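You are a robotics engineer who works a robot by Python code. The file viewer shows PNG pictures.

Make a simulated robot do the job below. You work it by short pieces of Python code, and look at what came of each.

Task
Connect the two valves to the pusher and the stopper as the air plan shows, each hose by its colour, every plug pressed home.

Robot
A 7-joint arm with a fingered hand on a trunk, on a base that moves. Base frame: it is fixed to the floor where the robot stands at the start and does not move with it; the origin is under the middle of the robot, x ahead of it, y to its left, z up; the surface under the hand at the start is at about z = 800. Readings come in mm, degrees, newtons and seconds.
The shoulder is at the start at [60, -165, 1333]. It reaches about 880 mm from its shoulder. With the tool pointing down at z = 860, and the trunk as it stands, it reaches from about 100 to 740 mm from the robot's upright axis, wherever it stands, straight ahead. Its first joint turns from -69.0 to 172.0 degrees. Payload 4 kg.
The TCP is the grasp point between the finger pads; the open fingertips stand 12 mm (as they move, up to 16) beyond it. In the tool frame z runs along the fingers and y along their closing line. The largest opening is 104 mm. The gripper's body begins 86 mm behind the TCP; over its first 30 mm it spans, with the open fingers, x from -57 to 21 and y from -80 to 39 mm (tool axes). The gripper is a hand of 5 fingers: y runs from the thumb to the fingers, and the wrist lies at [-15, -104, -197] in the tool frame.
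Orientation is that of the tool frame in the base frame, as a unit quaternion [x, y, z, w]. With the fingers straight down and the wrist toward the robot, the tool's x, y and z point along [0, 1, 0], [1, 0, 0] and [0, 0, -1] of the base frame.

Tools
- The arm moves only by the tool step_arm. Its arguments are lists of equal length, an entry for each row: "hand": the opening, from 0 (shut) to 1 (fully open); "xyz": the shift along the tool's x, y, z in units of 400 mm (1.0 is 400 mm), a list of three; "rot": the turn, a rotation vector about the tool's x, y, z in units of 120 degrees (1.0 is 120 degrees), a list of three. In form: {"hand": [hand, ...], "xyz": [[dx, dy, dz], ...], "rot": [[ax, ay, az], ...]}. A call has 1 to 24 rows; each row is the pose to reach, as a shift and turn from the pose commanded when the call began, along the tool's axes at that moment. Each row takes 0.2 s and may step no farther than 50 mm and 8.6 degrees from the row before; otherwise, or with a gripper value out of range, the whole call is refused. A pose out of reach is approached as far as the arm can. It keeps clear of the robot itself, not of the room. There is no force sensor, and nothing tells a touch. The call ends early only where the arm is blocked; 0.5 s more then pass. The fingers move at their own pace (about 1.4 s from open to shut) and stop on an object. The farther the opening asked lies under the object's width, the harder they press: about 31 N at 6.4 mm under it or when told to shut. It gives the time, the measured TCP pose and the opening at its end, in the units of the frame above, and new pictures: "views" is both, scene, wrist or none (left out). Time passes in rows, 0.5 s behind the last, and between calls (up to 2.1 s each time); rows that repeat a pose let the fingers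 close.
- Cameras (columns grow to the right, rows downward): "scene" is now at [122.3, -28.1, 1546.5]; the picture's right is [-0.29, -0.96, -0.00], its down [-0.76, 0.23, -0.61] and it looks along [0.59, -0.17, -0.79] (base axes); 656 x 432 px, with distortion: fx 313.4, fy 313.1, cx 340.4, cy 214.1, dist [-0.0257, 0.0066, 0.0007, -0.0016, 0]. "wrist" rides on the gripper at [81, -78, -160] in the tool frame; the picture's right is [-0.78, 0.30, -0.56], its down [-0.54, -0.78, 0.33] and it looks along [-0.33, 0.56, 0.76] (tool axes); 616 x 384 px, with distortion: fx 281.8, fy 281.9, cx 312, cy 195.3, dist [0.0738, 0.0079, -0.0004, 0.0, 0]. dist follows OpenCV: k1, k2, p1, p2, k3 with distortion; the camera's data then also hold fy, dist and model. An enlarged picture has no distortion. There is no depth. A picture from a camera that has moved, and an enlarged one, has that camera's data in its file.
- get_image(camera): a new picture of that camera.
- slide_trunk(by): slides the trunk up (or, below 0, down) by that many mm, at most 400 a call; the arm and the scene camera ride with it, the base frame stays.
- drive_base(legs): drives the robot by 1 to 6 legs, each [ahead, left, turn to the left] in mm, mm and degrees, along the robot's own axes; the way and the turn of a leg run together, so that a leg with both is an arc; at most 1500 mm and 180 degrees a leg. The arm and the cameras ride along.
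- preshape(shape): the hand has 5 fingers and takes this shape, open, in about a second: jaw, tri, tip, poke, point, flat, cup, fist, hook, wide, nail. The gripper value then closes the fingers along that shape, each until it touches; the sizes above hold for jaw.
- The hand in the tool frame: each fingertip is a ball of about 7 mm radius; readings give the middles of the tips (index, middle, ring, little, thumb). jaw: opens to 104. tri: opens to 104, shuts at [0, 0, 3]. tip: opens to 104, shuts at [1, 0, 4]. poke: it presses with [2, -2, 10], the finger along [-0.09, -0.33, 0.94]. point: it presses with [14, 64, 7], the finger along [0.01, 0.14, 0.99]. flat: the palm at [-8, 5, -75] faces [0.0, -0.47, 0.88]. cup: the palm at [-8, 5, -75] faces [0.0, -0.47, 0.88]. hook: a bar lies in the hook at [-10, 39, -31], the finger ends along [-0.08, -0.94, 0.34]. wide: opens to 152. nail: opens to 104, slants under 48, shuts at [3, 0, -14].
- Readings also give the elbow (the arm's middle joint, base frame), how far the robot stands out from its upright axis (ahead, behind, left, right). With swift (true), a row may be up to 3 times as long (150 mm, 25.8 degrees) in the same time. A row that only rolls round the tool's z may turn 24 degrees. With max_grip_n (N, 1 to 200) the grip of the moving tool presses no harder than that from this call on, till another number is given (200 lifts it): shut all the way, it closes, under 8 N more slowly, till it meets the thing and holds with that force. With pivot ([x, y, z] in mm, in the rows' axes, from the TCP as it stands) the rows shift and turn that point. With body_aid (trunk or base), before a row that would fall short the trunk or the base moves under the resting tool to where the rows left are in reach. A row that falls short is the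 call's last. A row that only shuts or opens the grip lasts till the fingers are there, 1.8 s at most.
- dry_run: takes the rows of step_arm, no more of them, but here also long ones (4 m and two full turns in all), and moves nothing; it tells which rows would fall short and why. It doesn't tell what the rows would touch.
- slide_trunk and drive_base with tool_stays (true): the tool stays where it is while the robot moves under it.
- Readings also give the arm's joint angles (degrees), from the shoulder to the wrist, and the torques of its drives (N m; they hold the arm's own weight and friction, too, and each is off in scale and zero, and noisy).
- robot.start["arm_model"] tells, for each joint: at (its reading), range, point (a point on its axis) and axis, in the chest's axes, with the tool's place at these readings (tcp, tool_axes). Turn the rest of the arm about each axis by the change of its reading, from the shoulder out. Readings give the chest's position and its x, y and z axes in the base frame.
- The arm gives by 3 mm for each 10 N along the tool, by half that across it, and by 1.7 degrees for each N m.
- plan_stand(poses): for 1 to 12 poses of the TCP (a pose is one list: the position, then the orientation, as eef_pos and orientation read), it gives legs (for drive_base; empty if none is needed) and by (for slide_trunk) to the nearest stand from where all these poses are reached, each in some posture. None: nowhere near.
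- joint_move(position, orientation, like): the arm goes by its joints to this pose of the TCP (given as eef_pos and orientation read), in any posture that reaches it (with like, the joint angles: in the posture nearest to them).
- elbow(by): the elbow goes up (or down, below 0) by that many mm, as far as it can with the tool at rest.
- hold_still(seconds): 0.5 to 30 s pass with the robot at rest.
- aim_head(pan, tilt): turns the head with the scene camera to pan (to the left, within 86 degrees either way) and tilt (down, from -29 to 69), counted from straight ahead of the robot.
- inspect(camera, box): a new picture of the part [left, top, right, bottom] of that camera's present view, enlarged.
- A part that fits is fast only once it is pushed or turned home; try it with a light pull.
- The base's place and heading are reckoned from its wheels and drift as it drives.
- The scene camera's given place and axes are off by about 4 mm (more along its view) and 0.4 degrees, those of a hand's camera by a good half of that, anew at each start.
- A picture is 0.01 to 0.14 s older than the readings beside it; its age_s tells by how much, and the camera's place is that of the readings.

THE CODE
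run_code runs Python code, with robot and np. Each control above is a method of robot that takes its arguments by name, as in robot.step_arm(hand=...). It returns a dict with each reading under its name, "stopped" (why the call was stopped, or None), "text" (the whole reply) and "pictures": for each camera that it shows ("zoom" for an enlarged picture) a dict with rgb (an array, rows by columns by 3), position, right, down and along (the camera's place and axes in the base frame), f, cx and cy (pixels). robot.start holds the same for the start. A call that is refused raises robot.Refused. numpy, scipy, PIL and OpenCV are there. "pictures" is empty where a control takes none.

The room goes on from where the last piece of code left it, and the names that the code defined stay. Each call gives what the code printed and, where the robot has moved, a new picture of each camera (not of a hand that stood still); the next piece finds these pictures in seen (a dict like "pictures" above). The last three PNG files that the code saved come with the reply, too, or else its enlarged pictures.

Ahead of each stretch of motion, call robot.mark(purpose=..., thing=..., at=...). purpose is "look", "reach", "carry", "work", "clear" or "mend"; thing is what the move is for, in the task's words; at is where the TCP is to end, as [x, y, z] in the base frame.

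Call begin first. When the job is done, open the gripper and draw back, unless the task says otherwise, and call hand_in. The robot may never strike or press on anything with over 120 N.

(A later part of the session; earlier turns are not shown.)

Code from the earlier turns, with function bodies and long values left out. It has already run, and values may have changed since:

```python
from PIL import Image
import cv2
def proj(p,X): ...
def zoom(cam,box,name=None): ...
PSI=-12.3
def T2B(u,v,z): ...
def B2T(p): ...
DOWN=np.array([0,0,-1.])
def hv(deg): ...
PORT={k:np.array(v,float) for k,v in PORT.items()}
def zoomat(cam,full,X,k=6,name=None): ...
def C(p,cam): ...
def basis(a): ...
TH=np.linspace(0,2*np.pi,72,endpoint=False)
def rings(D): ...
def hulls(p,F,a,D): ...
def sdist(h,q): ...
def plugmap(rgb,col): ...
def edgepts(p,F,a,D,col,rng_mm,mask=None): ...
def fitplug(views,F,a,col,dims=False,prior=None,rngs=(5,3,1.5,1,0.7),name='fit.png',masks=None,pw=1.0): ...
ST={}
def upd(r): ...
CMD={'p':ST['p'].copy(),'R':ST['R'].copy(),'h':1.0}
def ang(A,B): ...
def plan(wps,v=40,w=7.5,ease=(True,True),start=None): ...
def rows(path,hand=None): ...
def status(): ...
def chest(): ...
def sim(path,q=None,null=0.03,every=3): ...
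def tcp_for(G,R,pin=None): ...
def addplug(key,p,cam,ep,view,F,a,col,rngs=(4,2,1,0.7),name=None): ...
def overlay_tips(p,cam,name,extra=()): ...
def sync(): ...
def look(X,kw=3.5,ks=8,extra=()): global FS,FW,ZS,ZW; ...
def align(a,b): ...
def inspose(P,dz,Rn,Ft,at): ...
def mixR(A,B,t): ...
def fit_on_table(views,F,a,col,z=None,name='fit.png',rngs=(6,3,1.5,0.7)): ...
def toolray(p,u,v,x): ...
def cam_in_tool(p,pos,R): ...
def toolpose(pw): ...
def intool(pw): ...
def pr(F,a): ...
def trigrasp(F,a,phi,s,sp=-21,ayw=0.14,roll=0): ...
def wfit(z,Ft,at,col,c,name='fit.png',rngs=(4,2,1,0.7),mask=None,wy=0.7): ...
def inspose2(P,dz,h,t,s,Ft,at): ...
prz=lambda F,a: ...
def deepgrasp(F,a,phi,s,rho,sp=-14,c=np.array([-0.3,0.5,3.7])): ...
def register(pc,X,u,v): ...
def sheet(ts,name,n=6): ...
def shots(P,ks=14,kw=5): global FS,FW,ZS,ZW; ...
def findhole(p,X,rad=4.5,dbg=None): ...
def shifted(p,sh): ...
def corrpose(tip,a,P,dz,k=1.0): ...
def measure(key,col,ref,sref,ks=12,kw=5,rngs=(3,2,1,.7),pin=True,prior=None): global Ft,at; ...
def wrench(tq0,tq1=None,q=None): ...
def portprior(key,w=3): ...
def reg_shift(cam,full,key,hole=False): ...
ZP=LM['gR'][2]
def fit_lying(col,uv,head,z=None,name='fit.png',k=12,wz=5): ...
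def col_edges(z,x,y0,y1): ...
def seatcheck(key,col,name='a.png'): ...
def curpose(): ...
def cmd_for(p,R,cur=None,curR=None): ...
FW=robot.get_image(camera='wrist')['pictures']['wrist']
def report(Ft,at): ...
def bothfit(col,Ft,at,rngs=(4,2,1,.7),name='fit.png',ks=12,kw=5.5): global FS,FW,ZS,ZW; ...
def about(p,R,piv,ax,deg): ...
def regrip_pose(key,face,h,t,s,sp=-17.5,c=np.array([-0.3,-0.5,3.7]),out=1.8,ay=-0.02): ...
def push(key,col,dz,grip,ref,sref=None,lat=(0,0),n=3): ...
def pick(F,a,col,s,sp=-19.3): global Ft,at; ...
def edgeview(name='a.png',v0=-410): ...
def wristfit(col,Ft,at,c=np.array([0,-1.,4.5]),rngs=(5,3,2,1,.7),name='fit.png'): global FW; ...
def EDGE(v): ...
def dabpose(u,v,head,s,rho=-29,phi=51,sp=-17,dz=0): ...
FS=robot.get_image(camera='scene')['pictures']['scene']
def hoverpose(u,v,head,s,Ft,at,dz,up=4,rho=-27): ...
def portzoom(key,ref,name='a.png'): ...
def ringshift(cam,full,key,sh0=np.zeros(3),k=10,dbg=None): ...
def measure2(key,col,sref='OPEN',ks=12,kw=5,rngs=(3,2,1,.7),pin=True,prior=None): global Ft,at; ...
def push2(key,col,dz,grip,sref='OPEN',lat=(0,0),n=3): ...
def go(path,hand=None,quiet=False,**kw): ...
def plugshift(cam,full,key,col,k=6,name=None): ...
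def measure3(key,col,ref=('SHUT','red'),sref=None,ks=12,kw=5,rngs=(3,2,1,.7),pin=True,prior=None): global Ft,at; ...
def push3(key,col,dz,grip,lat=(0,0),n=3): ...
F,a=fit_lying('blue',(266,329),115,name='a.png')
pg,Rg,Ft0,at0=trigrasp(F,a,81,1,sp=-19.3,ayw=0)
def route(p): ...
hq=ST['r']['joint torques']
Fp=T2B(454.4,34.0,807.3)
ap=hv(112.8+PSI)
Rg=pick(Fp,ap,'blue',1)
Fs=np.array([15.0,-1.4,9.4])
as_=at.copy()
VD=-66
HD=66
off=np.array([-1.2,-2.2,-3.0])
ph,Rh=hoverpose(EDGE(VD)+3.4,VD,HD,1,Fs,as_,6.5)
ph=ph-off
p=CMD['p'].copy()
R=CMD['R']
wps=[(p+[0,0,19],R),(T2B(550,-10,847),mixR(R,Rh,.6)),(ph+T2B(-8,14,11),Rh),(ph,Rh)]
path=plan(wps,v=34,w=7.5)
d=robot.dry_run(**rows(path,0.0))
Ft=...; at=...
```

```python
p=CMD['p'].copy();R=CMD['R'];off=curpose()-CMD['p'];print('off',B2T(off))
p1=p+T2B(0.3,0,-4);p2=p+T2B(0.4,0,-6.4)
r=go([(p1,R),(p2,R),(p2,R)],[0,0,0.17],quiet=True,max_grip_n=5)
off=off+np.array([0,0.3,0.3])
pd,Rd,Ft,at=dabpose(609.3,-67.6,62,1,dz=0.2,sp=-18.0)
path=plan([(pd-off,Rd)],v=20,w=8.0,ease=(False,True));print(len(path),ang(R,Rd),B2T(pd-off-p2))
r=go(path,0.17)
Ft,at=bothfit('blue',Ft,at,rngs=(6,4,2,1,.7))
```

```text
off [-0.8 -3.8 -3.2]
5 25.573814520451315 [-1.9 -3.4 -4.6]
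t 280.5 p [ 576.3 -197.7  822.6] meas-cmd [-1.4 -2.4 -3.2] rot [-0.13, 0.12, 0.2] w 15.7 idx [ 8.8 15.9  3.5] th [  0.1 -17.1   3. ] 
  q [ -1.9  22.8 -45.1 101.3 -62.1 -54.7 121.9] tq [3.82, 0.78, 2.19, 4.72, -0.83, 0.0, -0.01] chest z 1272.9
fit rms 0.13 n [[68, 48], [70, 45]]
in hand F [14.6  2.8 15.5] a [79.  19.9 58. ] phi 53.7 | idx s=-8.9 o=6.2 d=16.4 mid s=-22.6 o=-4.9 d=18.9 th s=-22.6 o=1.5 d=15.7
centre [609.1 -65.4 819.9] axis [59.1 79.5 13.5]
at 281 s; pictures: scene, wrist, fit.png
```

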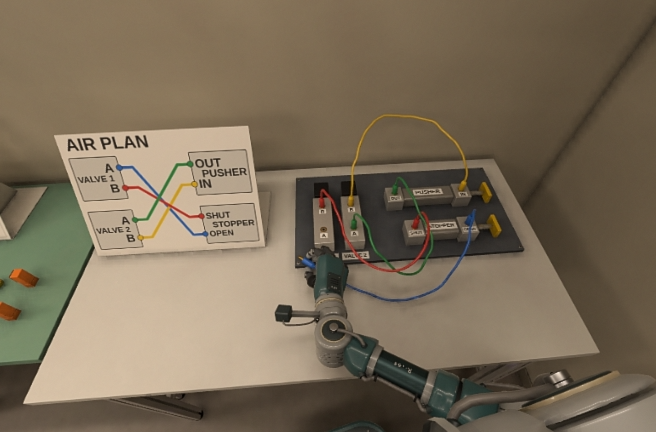

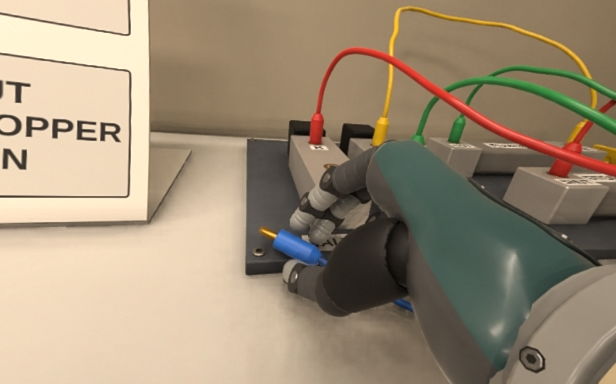

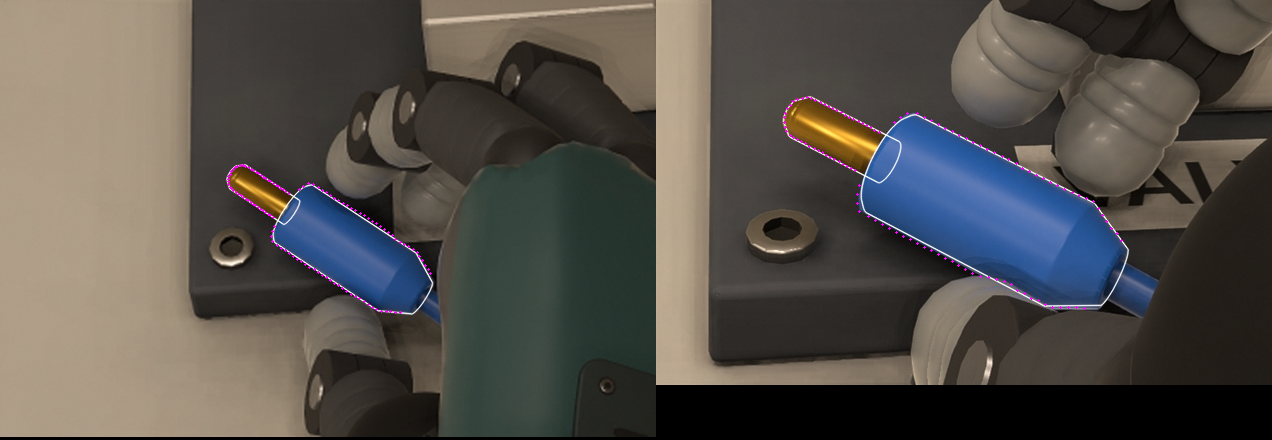

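```python
p=CMD['p'].copy();R=CMD['R']
robot.mark(purpose='reach',thing='blue hose, left plug (cradle grip)',at=p.tolist())
r=go([(p+T2B(0.1,0.8,0),R)],[0.0],max_grip_n=6);print(ST['tips'][[0,1,4]].tolist())
Ft,at=bothfit('blue',np.array([14.8,0,15.5]),np.array([.77,.02,.63]),rngs=(5,3,2,1,.7))
```

```text
t 281.8 p [ 577.1 -196.7  822.8] meas-cmd [-0.9 -2.2 -3. ] rot [-0.13, 0.12, 0.2] w 7.4 idx [ 9.4 10.4  3.9] th [  0.4 -12.7   2.9] 
  q [ -1.8  22.6 -45.1 101.3 -62.1 -54.8 121.8] tq [4.31, 0.88, 2.31, 4.94, -0.76, 0.12, -0.04] chest z 1272.9
[[9.4, 10.4, 3.9], [-9.0, 11.3, 3.8], [0.4, -12.7, 2.9]]
fit rms 0.12 n [[47, 45], [43, 44]]
in hand F [13.9  1.1 16.6] a [74.3  5.4 66.7] phi 48.1 | idx s=-11.3 o=6.4 d=11.8 mid s=-25.0 o=-5.8 d=12.9 th s=-19.9 o=1.1 d=12.8
centre [610.5 -65.3 820. ] axis [52.8 84.9 -2.3]
at 282 s; pictures: scene, wrist, fit.png
```

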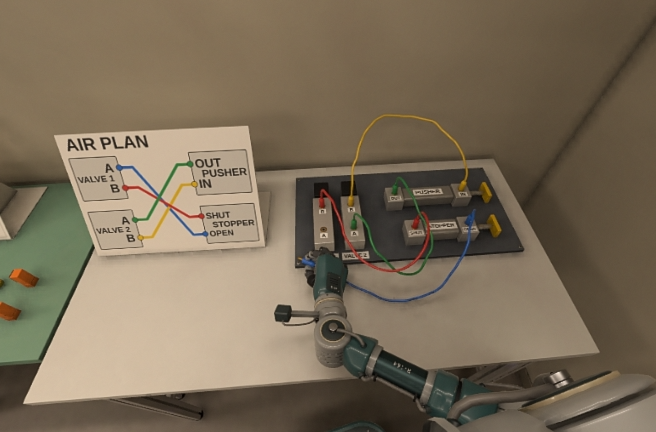

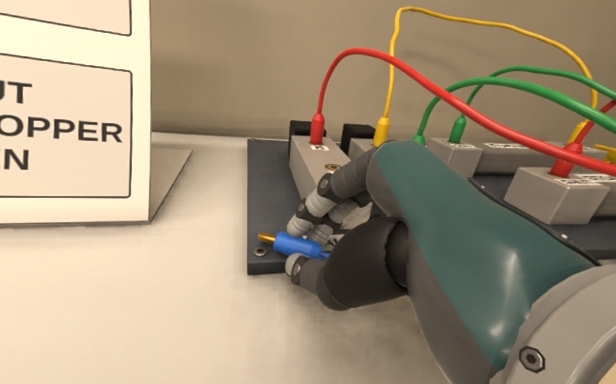

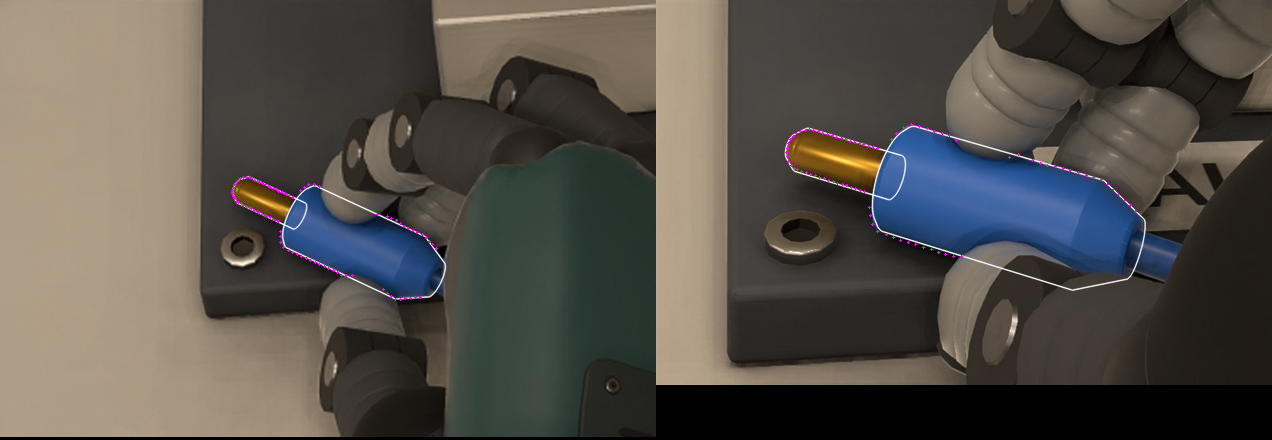

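```python
Ft=np.array([12.8,1.5,19.0]);at=np.array([.70,.05,.71]);at/=np.linalg.norm(at)
off=np.array([-1.0,-2.4,-3.3])
pi_,Ri=inspose2(PORT['V1A'],9,-80,44.8,1,Ft,at);pi_=pi_-off
p=CMD['p'].copy();R=CMD['R'];print(B2T(pi_),ang(R,Ri))
wps=[(p+T2B(-3,0,24),R),(T2B(612,-66,888),mixR(R,Ri,.38)),(T2B(655,-84,920),mixR(R,Ri,.82)),(pi_+[0,0,10],Ri),(pi_,Ri)]
path=plan(wps,v=30,w=7.8);print(len(path))
d=robot.dry_run(**rows(path,0.0));print(d['text'][:100])
T=np.array([np.r_[B2T(pp+off+RR@(Ft+15*at)),B2T(pp+RR@np.array([81,-78,-160.])),B2T(pp+RR@np.array([10,70,-60.]))] for pp,RR in path]);print(T)
ok=all(t[2]>858 or t[0]<636 for t in T)
if 'every row is in reach' in d['text'] and ok:
    robot.mark(purpose='carry',thing='blue plug to valve 1 port A',at=(pi_+off).tolist())
    r=go(path,0.0,max_grip_n=7);print(ST['tips'][[0,1,4]].tolist())
    tip,a=measure2('V1A','blue',sref='V1A',rngs=(6,4,2,1,.7))
```

```text
[681.2 -99.4 901.8] 86.91717502189432
15
every row is in reach
fingertips at the last pose, as now bent (base frame): [[653.0, -240.0, 890.0]
[[ 627.   -39.8  826.3  451.9  -28.3  951.4  622.2 -110.1  916.1]
 [ 625.7  -39.9  841.5  452.8  -24.7  969.5  622.9 -106.8  934.1]
 [ 626.5  -40.5  845.5  460.6  -13.5  980.9  630.1  -96.9  945.3]
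 [ 627.2  -41.6  849.6  468.4   -2.1  990.7  637.3  -86.6  955.1]
 [ 627.7  -43.1  853.9  475.9    9.4  998.8  644.2  -76.4  963.3]
 [ 628.   -45.2  858.5  483.3   21.  1005.4  651.1  -66.   970.2]
 [ 632.9  -50.5  861.7  495.    29.4 1008.6  662.3  -58.7  973.9]
 [ 639.2  -57.   864.8  507.9   36.7 1009.8  674.7  -52.4  975.7]
 [ 645.2  -63.8  868.4  520.1   43.4 1009.6  686.5  -46.7  976.2]
 [ 651.3  -70.9  872.5  531.9   49.5 1008.   698.   -41.6  975.6]
 [ 657.3  -78.2  877.1  542.9   54.7 1005.3  708.8  -37.3  973.9]
 [ 665.4  -87.6  877.3  555.5   57.   996.4  721.2  -35.7  966.1]
 [ 675.3  -98.8  873.3  569.2   56.3  982.   734.7  -36.9  952.9]
 [ 681.6 -105.9  867.7  577.4   55.3  969.2  742.9  -38.3  940.8]
 [ 681.9 -106.2  861.   577.8   55.2  962.1  743.3  -38.3  933.8]]
t 285.4 p [ 643.  -243.9  899.7] meas-cmd [-1.4 -1.7 -2.1] rot [0.25, -0.09, -0.07] w 7.3 idx [ 8.8 11.   4. ] th [  0.6 -12.    3.2] 
  q [  36.4   11.9  -53.5   88.2  -18.9 -104.2   25.5] tq [10.93, -1.04, 4.34, 3.64, -0.74, 0.25, 0.07] chest z 1272.0
[[8.8, 11.0, 4.0], [-9.2, 11.3, 4.2], [0.6, -12.0, 3.2]]
ring wrist V1A n 72 rad 8.49 shift [-0.45, -0.44, 0.22] rms 0.05
fit rms 0.09 n [[22, 1], [43, 43]]
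shifts [-0.1 -0.2 -0.1] [-0.4 -0.4  0.2] tip-port [1.9 1.  9.8] face-port [ 1.5  0.7 24.7] axis [  2.6   2.3 -99.9]
in hand F [14.3  2.5 19.1] a [71.3  7.8 69.7] phi 45.6 | idx s=-13.8 o=6.9 d=11.9 mid s=-26.5 o=-5.8 d=12.4 th s=-22.0 o=1.8 d=12.9
at 286 s; pictures: scene, wrist, fit.png
```

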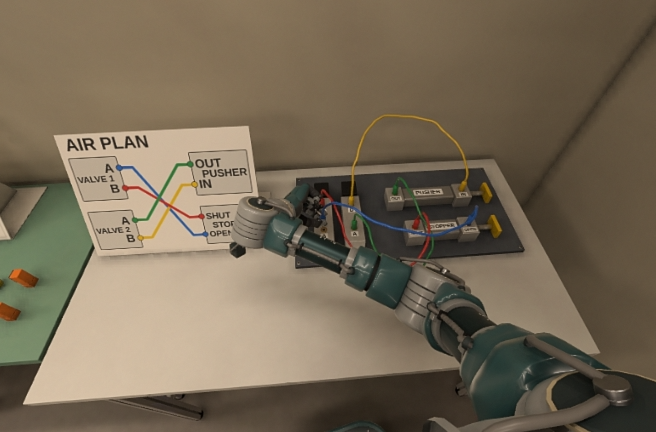

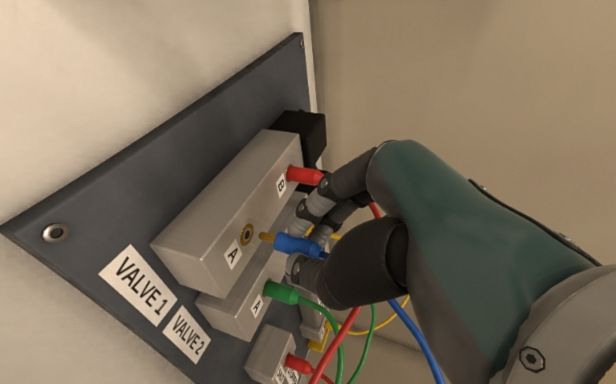

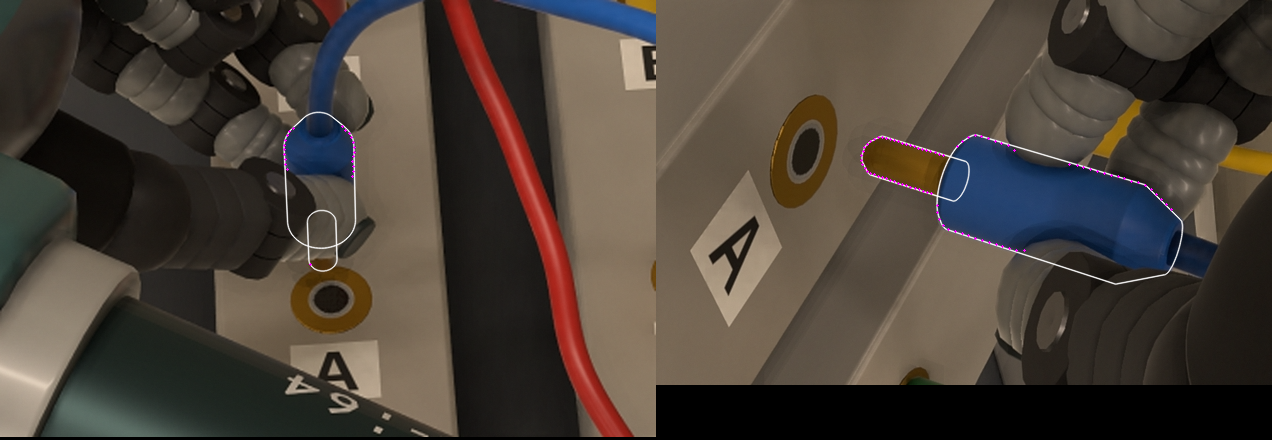

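```python
robot.mark(purpose='work',thing='blue plug into valve 1 port A',at=(ST['p']+[0,0,-25]).tolist())
pz,Rz_=corrpose(tip,a,PORT['V1A'],1.8)
print(B2T(pz-CMD['p']),ang(Rz_,CMD['R']))
r=go([((CMD['p']*.3+pz*.7)+[0,0,1],mixR(CMD['R'],Rz_,.75)),(pz,Rz_)],max_grip_n=7)
tip,a=measure2('V1A','blue',sref=None)
print('scene shifts by seated plugs',B2T(plugshift('scene',FS,'OUT','green',k=12)),B2T(plugshift('scene',FS,'IN','yellow',k=12)))
z=zoomat('wrist',FW,PORT['V1A']+[0,0,3],12);im=np.clip(z['rgb']*1.8,0,255).astype(np.uint8)
z=zoomat('scene',FS,PORT['V1A']+[0,0,3],24);i2=np.clip(z['rgb']*2.0,0,255).astype(np.uint8)
Image.fromarray(np.hstack([cv2.copyMakeBorder(x,0,440-x.shape[0],0,0,cv2.BORDER_CONSTANT) for x in (i2,im)])).save('a.png')
```

```text
[-0.9 -0.1 -8.1] 2.004623271106937
t 287.1 p [ 643.7 -243.5  891.4] meas-cmd [ 0.2 -1.3 -2.3] rot [-0.06, 0.05, -0.01] w 7.3 idx [ 8.8 11.   4. ] th [  0.6 -12.    3.2] 
  q [  36.5   11.3  -53.9   86.2  -18.6 -104.2   24.7] tq [10.58, -1.23, 3.78, 4.17, -0.86, 0.09, 0.1] chest z 1271.9
ring wrist V1A n 64 rad 8.50 shift [-0.21, -0.17, 0.05] rms 0.06
fit rms 0.08 n [[22, 0], [43, 28]]
shifts [0. 0. 0.] [-0.2 -0.2  0.1] tip-port [-1.1  0.7  2.8] face-port [-0.8  0.5 17.7] axis [  -1.9    1.6 -100. ]
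in hand F [13.   2.3 18.6] a [72.9  6.5 68.2] phi 46.9 | idx s=-12.5 o=7.8 d=12.3 mid s=-25.4 o=-4.7 d=11.7 th s=-20.5 o=2.8 d=13.3
fit rms 0.10 n [[59, 2]]
fit rms 0.05 n [[47, 2]]
scene shifts by seated plugs [ 0.1 -0.4  0.1] [0.1 0.2 0. ]
at 287 s; pictures: scene, wrist, fit.png, a.png
```

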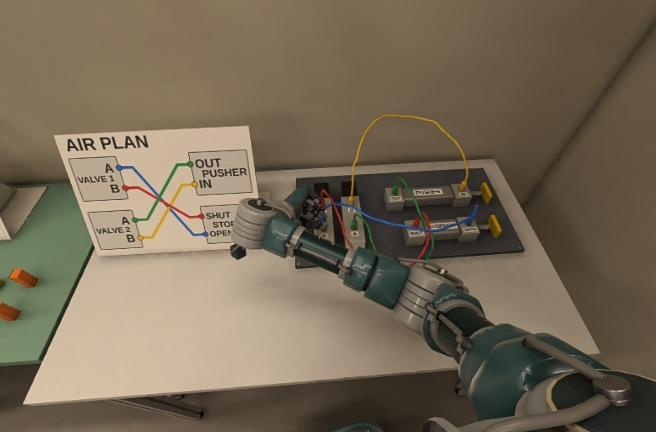

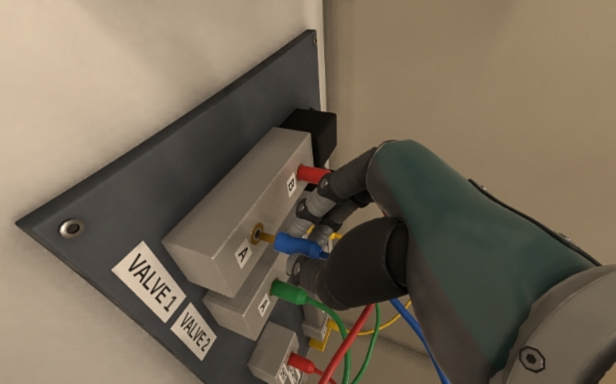

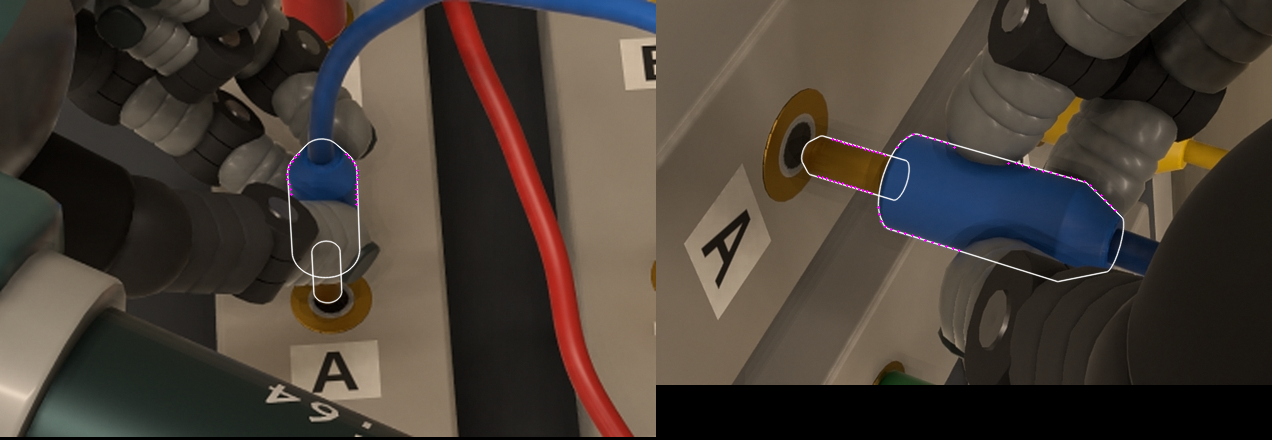

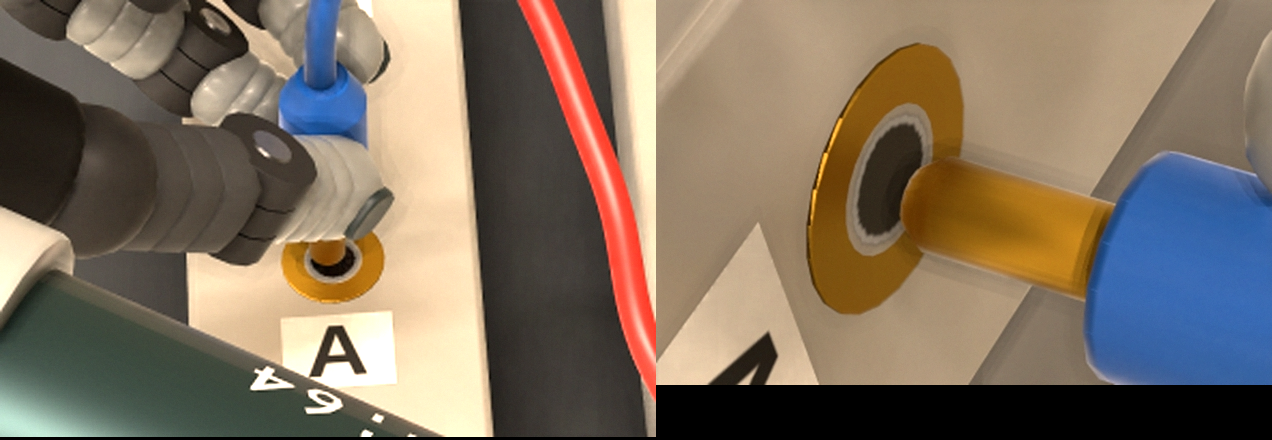

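```python
h0=ST['r']['joint torques']
p=CMD['p'].copy();R=CMD['R']
r=go([(p+T2B(0.8,-0.7,-1.2),R),(p+T2B(0.8,-0.7,-3.6),R),(p+T2B(0.6,-0.6,-6.4),R)],max_grip_n=7);wrench(h0)
tip,a=measure2('V1A','blue',sref=None)
```

```text
t 287.9 p [ 642.7 -242.9  885.2] meas-cmd [-1.3 -0.  -2.1] rot [0.04, -0.06, -0.06] w 7.3 idx [ 9.7 10.1  4.2] th [  0.6 -12.    3.2] 
  q [  36.2   11.2  -54.    85.4  -18.8 -103.4   25.2] tq [10.26, -1.18, 3.47, 4.06, -0.67, 0.12, 0.06] chest z 1272.0
force by hand (u,v,z) [-0.16  0.12 -0.78] resid [ 0.12  0.11 -0.17  0.04  0.04  0.03 -0.06] | with moment [-0.15 -0.08 -0.64] [0.03 0.05 0.08]
ring wrist V1A n 65 rad 8.53 shift [0.41, 0.39, -0.21] rms 0.06
fit rms 0.09 n [[22, 0], [41, 12]]
shifts [0. 0. 0.] [ 0.4  0.4 -0.2] tip-port [-0.4  0.7 -3.1] face-port [-0.3  0.5 11.8] axis [  -0.9    1.6 -100. ]
in hand F [12.8  2.4 18.4] a [72.7  7.3 68.3] phi 46.8 | idx s=-11.4 o=8.2 d=11.9 mid s=-25.0 o=-4.7 d=11.8 th s=-20.3 o=2.7 d=13.2
at 288 s; pictures: scene, wrist, fit.png
```

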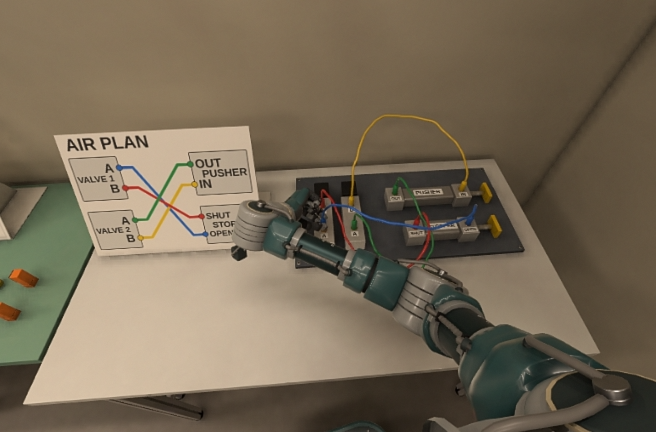

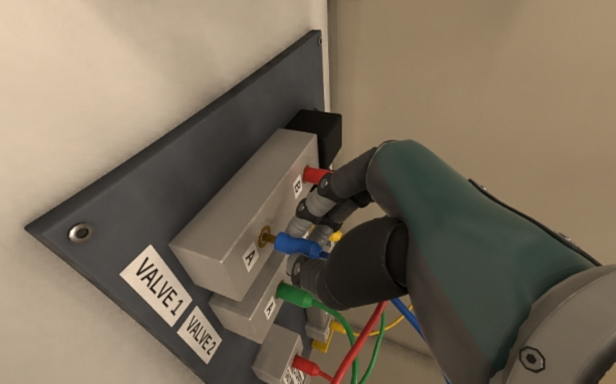

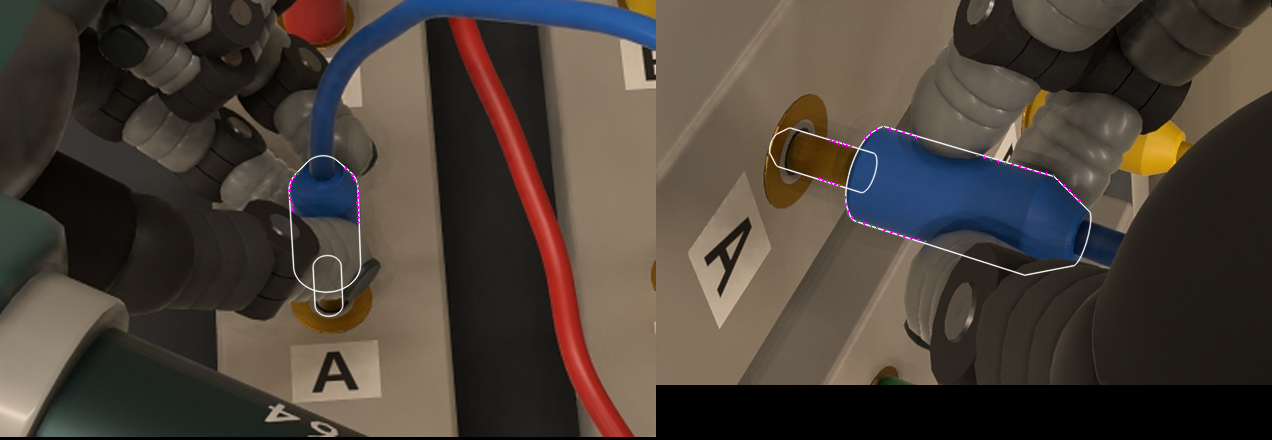

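```python
tip,a=push2('V1A','blue',-9.5,11,sref=None,lat=(-0.5,-0.6),n=4)
```

```text
t 289.2 p [ 643.4 -244.1  877. ] meas-cmd [ 0.  -0.7 -0.8] rot [0.03, -0.27, -0.15] w 7.1 idx [ 9.7 10.1  4.2] th [ -2.3 -12.3   3. ] 
  q [  35.8   11.   -54.1   84.3  -19.2 -102.2   25.9] tq [7.76, -0.62, 2.93, 2.18, 0.02, 0.01, 0.17] chest z 1273.6
force by hand (u,v,z) [ 0.   -0.78 -6.05] resid [ 0.28 -0.13 -0.18 -0.39  0.03 -0.03 -0.03] | with moment [ 1.54  0.74 -6.66] [-0.33  0.2  -0.35]
[[9.7, 10.1, 4.2], [-9.1, 10.2, 4.9], [-2.3, -12.3, 3.0]]
ring wrist V1A n 62 rad 8.52 shift [-0.67, -0.25, -0.33] rms 0.06
fit rms 0.07 n [[22, 0], [38, 0]]
shifts [0. 0. 0.] [-0.7 -0.2 -0.3] tip-port [-0.1  0.  -9.4] face-port [ 0.1 -0.   5.5] axis [  -1.2    0.3 -100. ]
in hand F [11.4  2.2 18. ] a [71.8  6.5 69.3] phi 46.0 | idx s=-10.3 o=8.7 d=12.2 mid s=-23.3 o=-4.8 d=10.7 th s=-21.2 o=1.3 d=13.2
at 289 s; pictures: scene, wrist, fit.png
```

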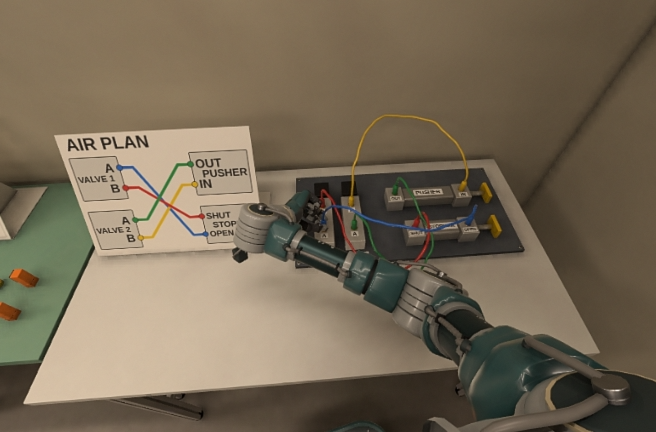

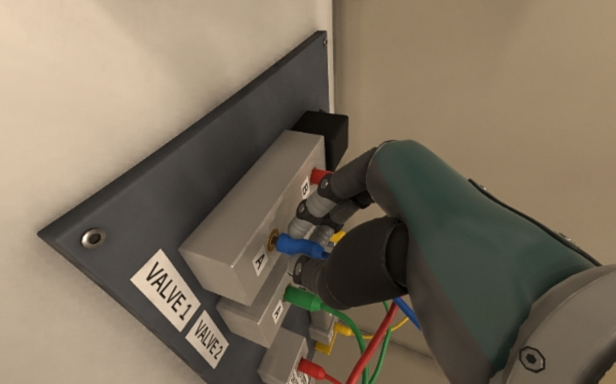

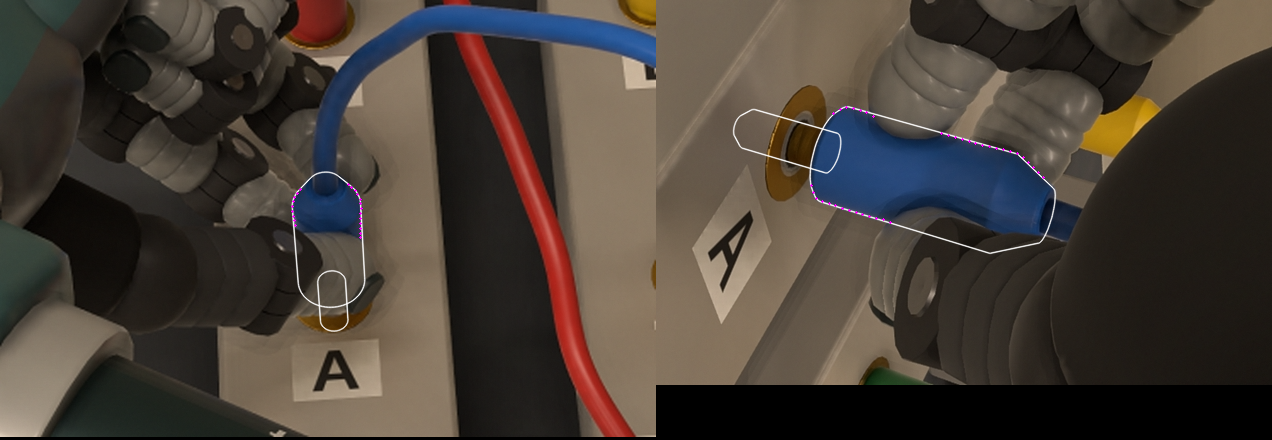

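```python
tip,a=push2('V1A','blue',-13,21,sref=None,lat=(-1.8,-0.8),n=4)
```

```text
t 290.3 p [ 644.4 -242.   870.7] meas-cmd [2.9 1.8 5.9] rot [-0.05, -0.79, 0.08] w 6.2 idx [8.4 9.3 4.4] th [ -3.4 -11.7   1.7] 
  q [  35.2   10.8  -54.3   83.2  -20.  -101.    26.9] tq [3.49, -0.01, 1.52, 0.28, 1.48, -0.46, 0.37] chest z 1273.7
force by hand (u,v,z) [ -2.52  -1.63 -13.33] resid [ 0.75  0.07 -0.4  -0.46  0.11 -0.11  0.07] | with moment [ -0.45   0.1  -13.85] [-0.29  0.32 -0.53]
[[8.4, 9.3, 4.4], [-9.1, 10.2, 4.9], [-3.4, -11.7, 1.7]]
few ring points 11
fit rms 0.07 n [[23, 0], [24, 0]]
shifts [0. 0. 0.] [0. 0. 0.] tip-port [  0.5   0.  -16.2] face-port [ 0.5  0.1 -1.3] axis [  -0.1   -0.9 -100. ]
in hand F [10.9  2.4 18.2] a [71.   6.5 70.1] phi 45.4 | idx s=-11.0 o=8.1 d=11.2 mid s=-23.0 o=-4.5 d=10.4 th s=-22.6 o=1.7 d=12.7
at 290 s; pictures: scene, wrist, fit.png
```

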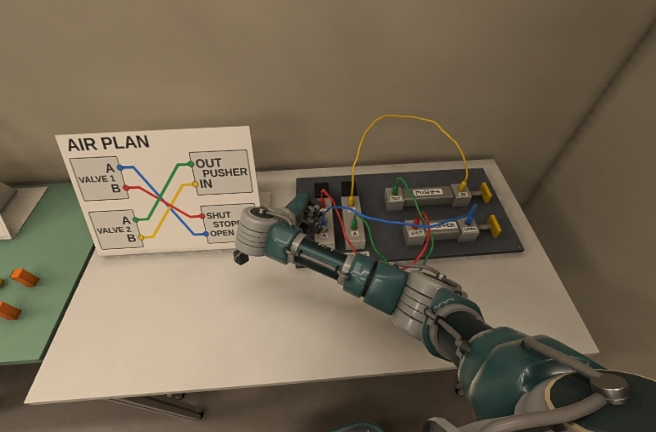

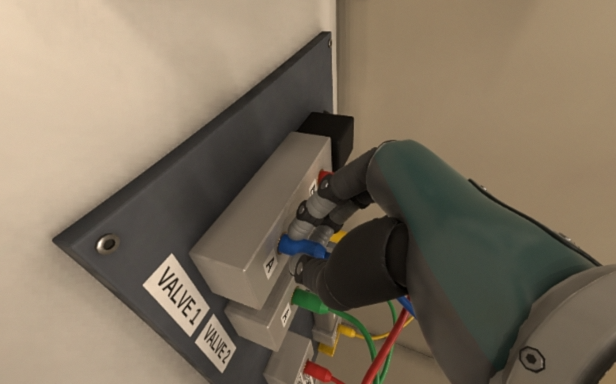

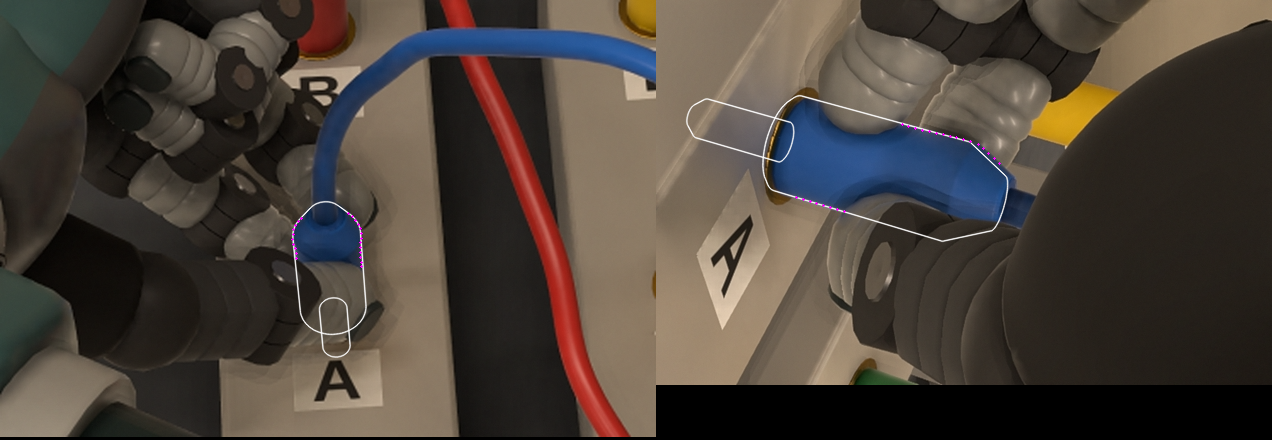

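```python
p=CMD['p'].copy();R=CMD['R'];pt=ST['p']+np.array([0.3,0.6,8.2])
r=go([(p+(pt-p)*k,R) for k in (.35,.7,.9,1)],max_grip_n=11);wrench(h0)
tip,a=measure2('V1A','blue',sref=None,pin=False,prior=portprior('V1A'))
```

```text
t 291.5 p [ 643.9 -242.6  873.9] meas-cmd [-0.8 -1.2 -5. ] rot [0.12, 0.23, -0.01] w 6.9 idx [9.6 9.  4.2] th [ -0.5 -11.7   3.1] 
  q [  35.4   10.9  -54.    84.1  -19.3 -102.1   25.9] tq [13.08, -0.76, 4.96, 5.28, -1.85, -0.21, -0.23] chest z 1272.9
force by hand (u,v,z) [-0.34 -1.52  6.01] resid [-0.24 -0.1   0.25  0.06  0.    0.09 -0.16] | with moment [-0.39 -1.83  6.16] [0.01 0.05 0.19]
few ring points 0
fit rms 0.09 n [[23, 0], [26, 1]]
shifts [0. 0. 0.] [0. 0. 0.] tip-port [  0.4  -0.1 -15.4] face-port [ 0.4  0.1 -0.5] axis [  -0.1   -1.4 -100. ]
in hand F [11.7  3.  19.7] a [70.4  7.9 70.6] phi 44.9 | idx s=-11.9 o=9.4 d=11.7 mid s=-25.9 o=-4.1 d=11.2 th s=-21.5 o=3.1 d=13.4
at 292 s; pictures: scene, wrist, fit.png
```

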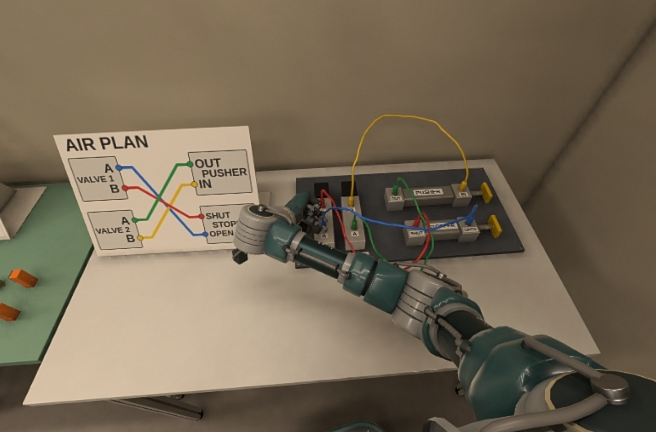

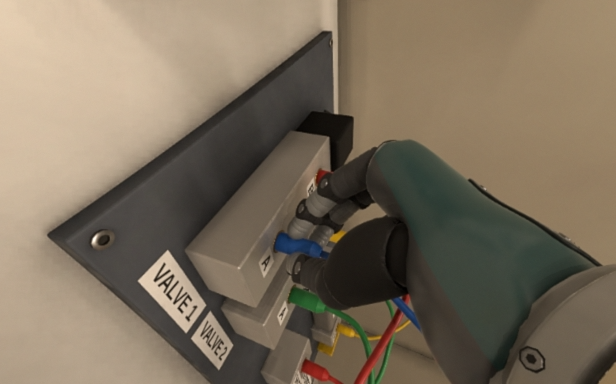

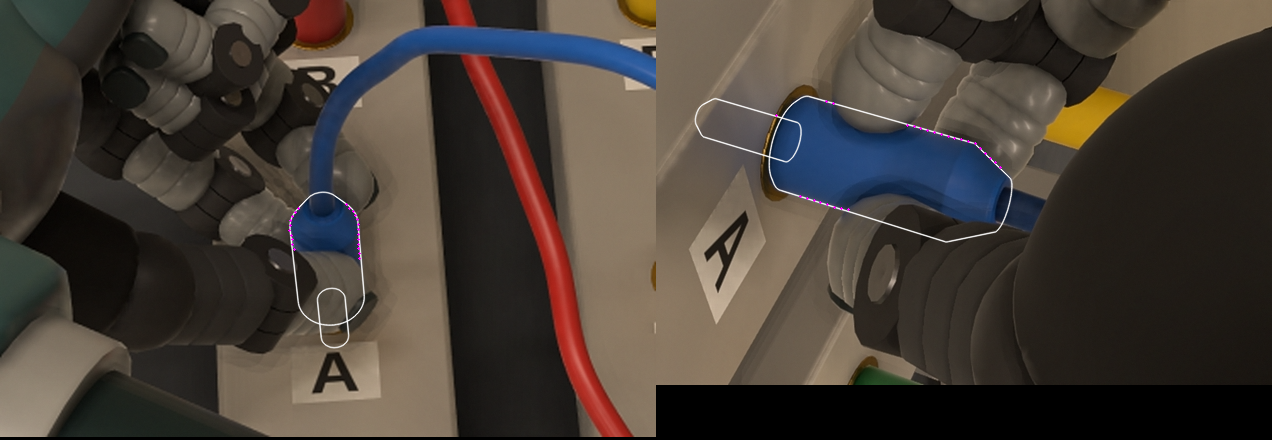

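```python
R=CMD['R'];_,Re,_,_=trigrasp(T2B(480,0,807),hv(100+PSI),81,1,sp=-19.3,ayw=0);Re=mixR(R,Re,.7)
pe=T2B(495,-10,935)
def route(p): return [(p+T2B(-5,28,27),R),(T2B(600,-45,932),mixR(R,Re,.5)),(pe,Re)]
path=plan(route(ST['p']),v=42,w=8,start=(ST['p'],R));print(len(path))
d=robot.dry_run(**rows(path,0.24));print(d['text'][:100])
if 'every row is in reach' in d['text']:
    robot.mark(purpose='clear',thing='blue plug in valve 1 port A',at=pe.tolist())
    p1=CMD['p']+[0,0,-4]
    r=go([(p1,R),(p1,R)],[0.0,0.24],quiet=True);sync();p=CMD['p'].copy()
    path=plan(route(p),v=42,w=8);n=len(path)
    r=go(path,[0.24]*3+list(np.linspace(0.45,1.0,n-3)),max_grip_n=200)
    ims=[]
    for k,c in [('V1A','blue'),('V1B','red'),('V2A','green'),('V2B','yellow'),('OPEN','blue'),('SHUT','red'),('OUT','green'),('IN','yellow')]:
        ims.append(cv2.resize(seatcheck(k,c,name=None),(330,330),interpolation=cv2.INTER_AREA))
    Image.fromarray(np.vstack([np.hstack(ims[:4]),np.hstack(ims[4:])])).save('a.png')
    z=zoom('scene',[285,105,535,290],'b.png');z=zoom('scene',[45,115,275,266],'c.png')
```

```text
8
every row is in reach
fingertips at the last pose, as now bent (base frame): [[490.0, -108.0, 927.0]
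t 295.4 p [ 482.7 -113.8  935.6] meas-cmd [1.2 1.4 0.6] rot [-0.09, 0.08, 0.03] w 94.2 idx [ 8.7 54.   4. ] th [  0.5 -55.2   3. ] 
  q [  15.7    8.9  -52.1  125.9  -19.3 -108.5   42.8] tq [6.4, -2.36, 2.15, 3.7, -0.43, 0.55, -0.07] chest z 1273.3
fit rms 0.11 n [[53, 2]]
V1A face-port [-0.   0.2 -0.1] [  -0.1   -0.4 -100. ]
fit rms 0.13 n [[59, 0]]
V1B face-port [-0.   0.3 -3.6] [-11.6  -0.2 -99.3]
fit rms 0.13 n [[52, 1]]
V2A face-port [-0.1  0.  -0.5] [   1.9   -0.9 -100. ]
fit rms 0.08 n [[36, 0]]
V2B face-port [ 0.  -0.1 -0.4] [  -0.5    2.5 -100. ]
fit rms 0.06 n [[49, 2]]
OPEN face-port [ 0.   0.  -0.5] [  -0.4   -0.4 -100. ]
fit rms 0.07 n [[44, 0]]
SHUT face-port [ 0.  -0.1 -3.4] [ -7.7   4.4 -99.6]
fit rms 0.10 n [[58, 1]]
OUT face-port [ 0.1  0.  -0.7] [  -2.    -0.8 -100. ]
fit rms 0.05 n [[43, 0]]
IN face-port [-0.1 -0.   0.1] [   1.     0.6 -100. ]
at 296 s; pictures: scene, wrist, a.png, b.png, c.png
```

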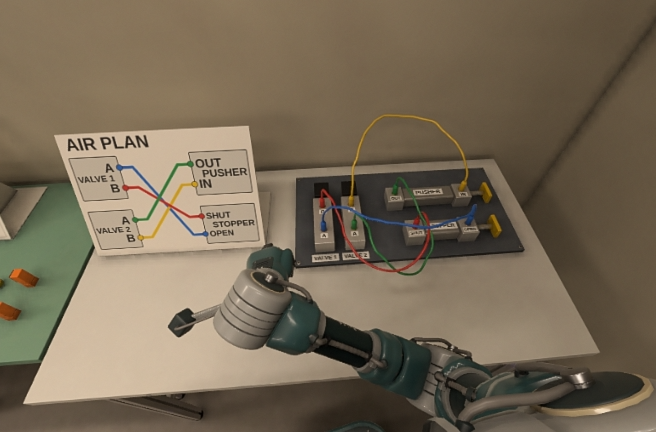

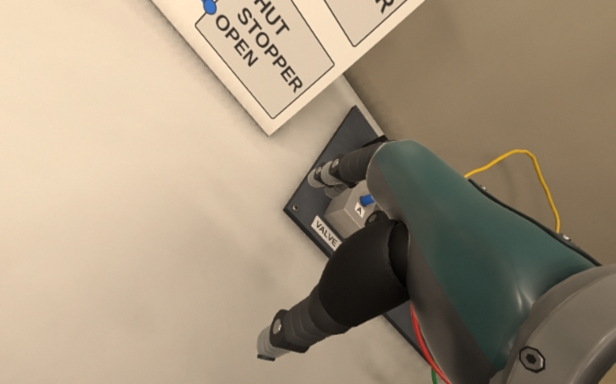

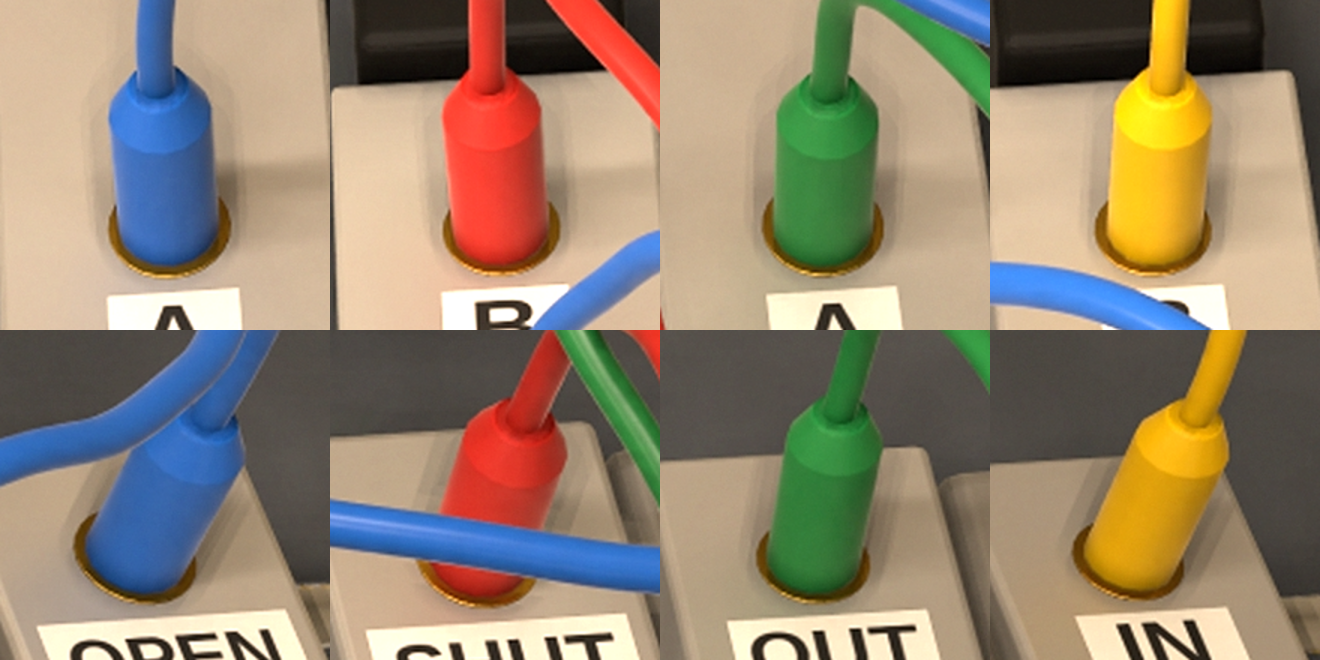

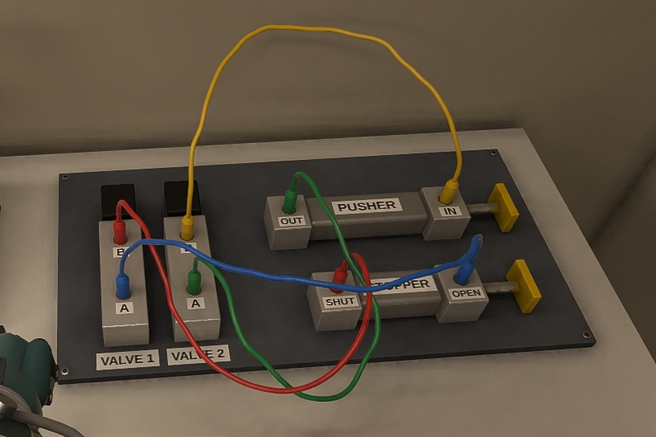

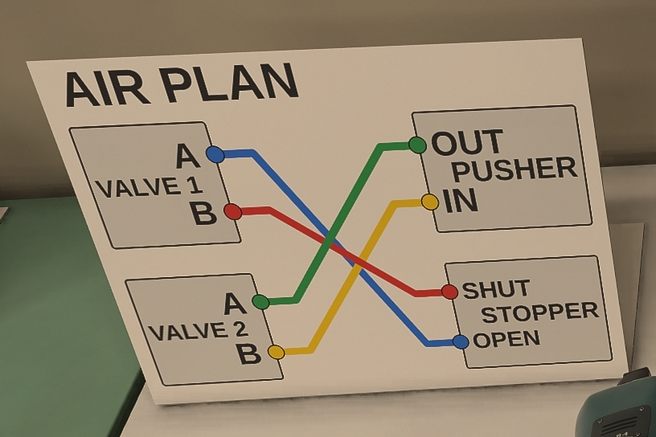

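```python
fs=robot.get_image(camera='scene')['pictures']['scene']
for key,col in [('V1B','red'),('SHUT','red'),('V1A','blue'),('V2A','green'),('OUT','green')]:
    v=C(zoomat('scene',fs,PORT[key]+[0,0,14],12),'scene');m=np.zeros(v['rgb'].shape[:2],np.uint8);c=np.stack([np.cos(TH),np.sin(TH),0*TH],1)*9.6
    cv2.fillPoly(m,[np.round(proj(v,PORT[key]+c)).astype(np.int32)],1)
    Fq,aq=fitplug([v],PORT[key]+[0,0,1],DOWN,col,rngs=(3,2,1,.7),masks=[m>0],pw=0,prior=lambda F,a:portprior(key)(F,a)+list(a[:2]*100),name=None)
    print(key,'face-port',B2T(Fq-PORT[key]),B2T(aq)*100)
```

```text
fit rms 0.06 n [[33, 0]]
V1B face-port [-0.   0.2 -0.5] [  -0.    -0.1 -100. ]
fit rms 0.08 n [[32, 0]]
SHUT face-port [ 0.  -0.1 -0.9] [   0.    0. -100.]
fit rms 0.09 n [[30, 0]]
V1A face-port [-0.1  0.3 -0. ] [  -0.   -0. -100.]
fit rms 0.07 n [[30, 0]]
V2A face-port [-0.   0.2 -1.3] [  -0.    -0.1 -100. ]
fit rms 0.06 n [[38, 0]]
OUT face-port [-0.1  0.4 -0.1] [  -0.    -0.1 -100. ]
at 296 s; pictures: 1148_zoom.png, 1149_zoom.png, 1150_zoom.png
```

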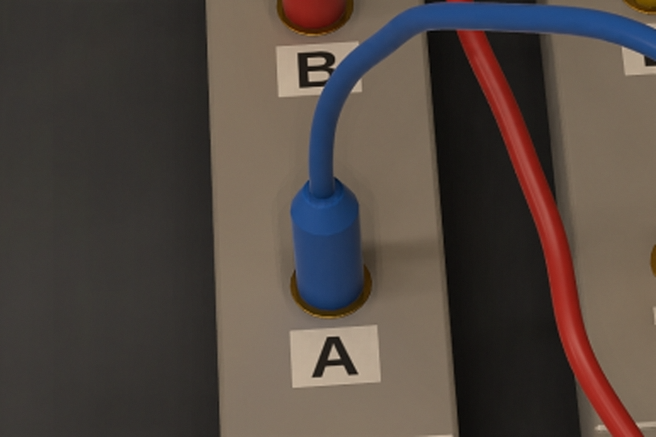

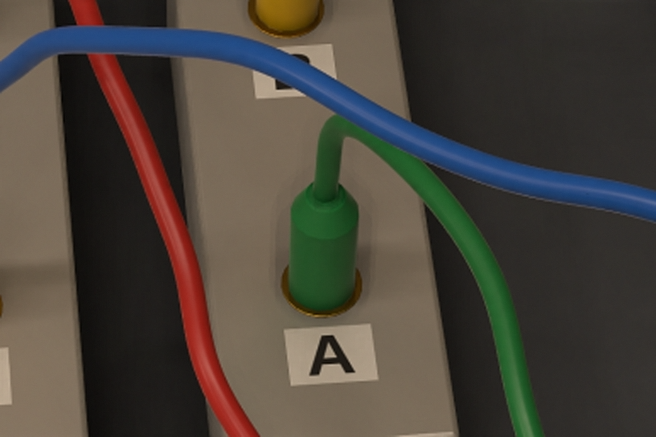

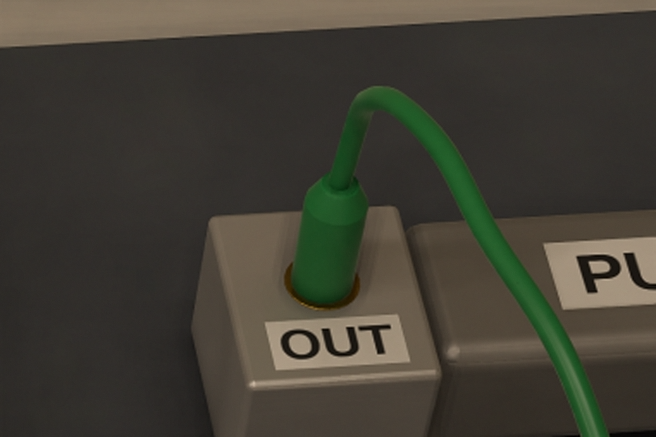

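Request:
hand_in()

```text
Handed in.
```

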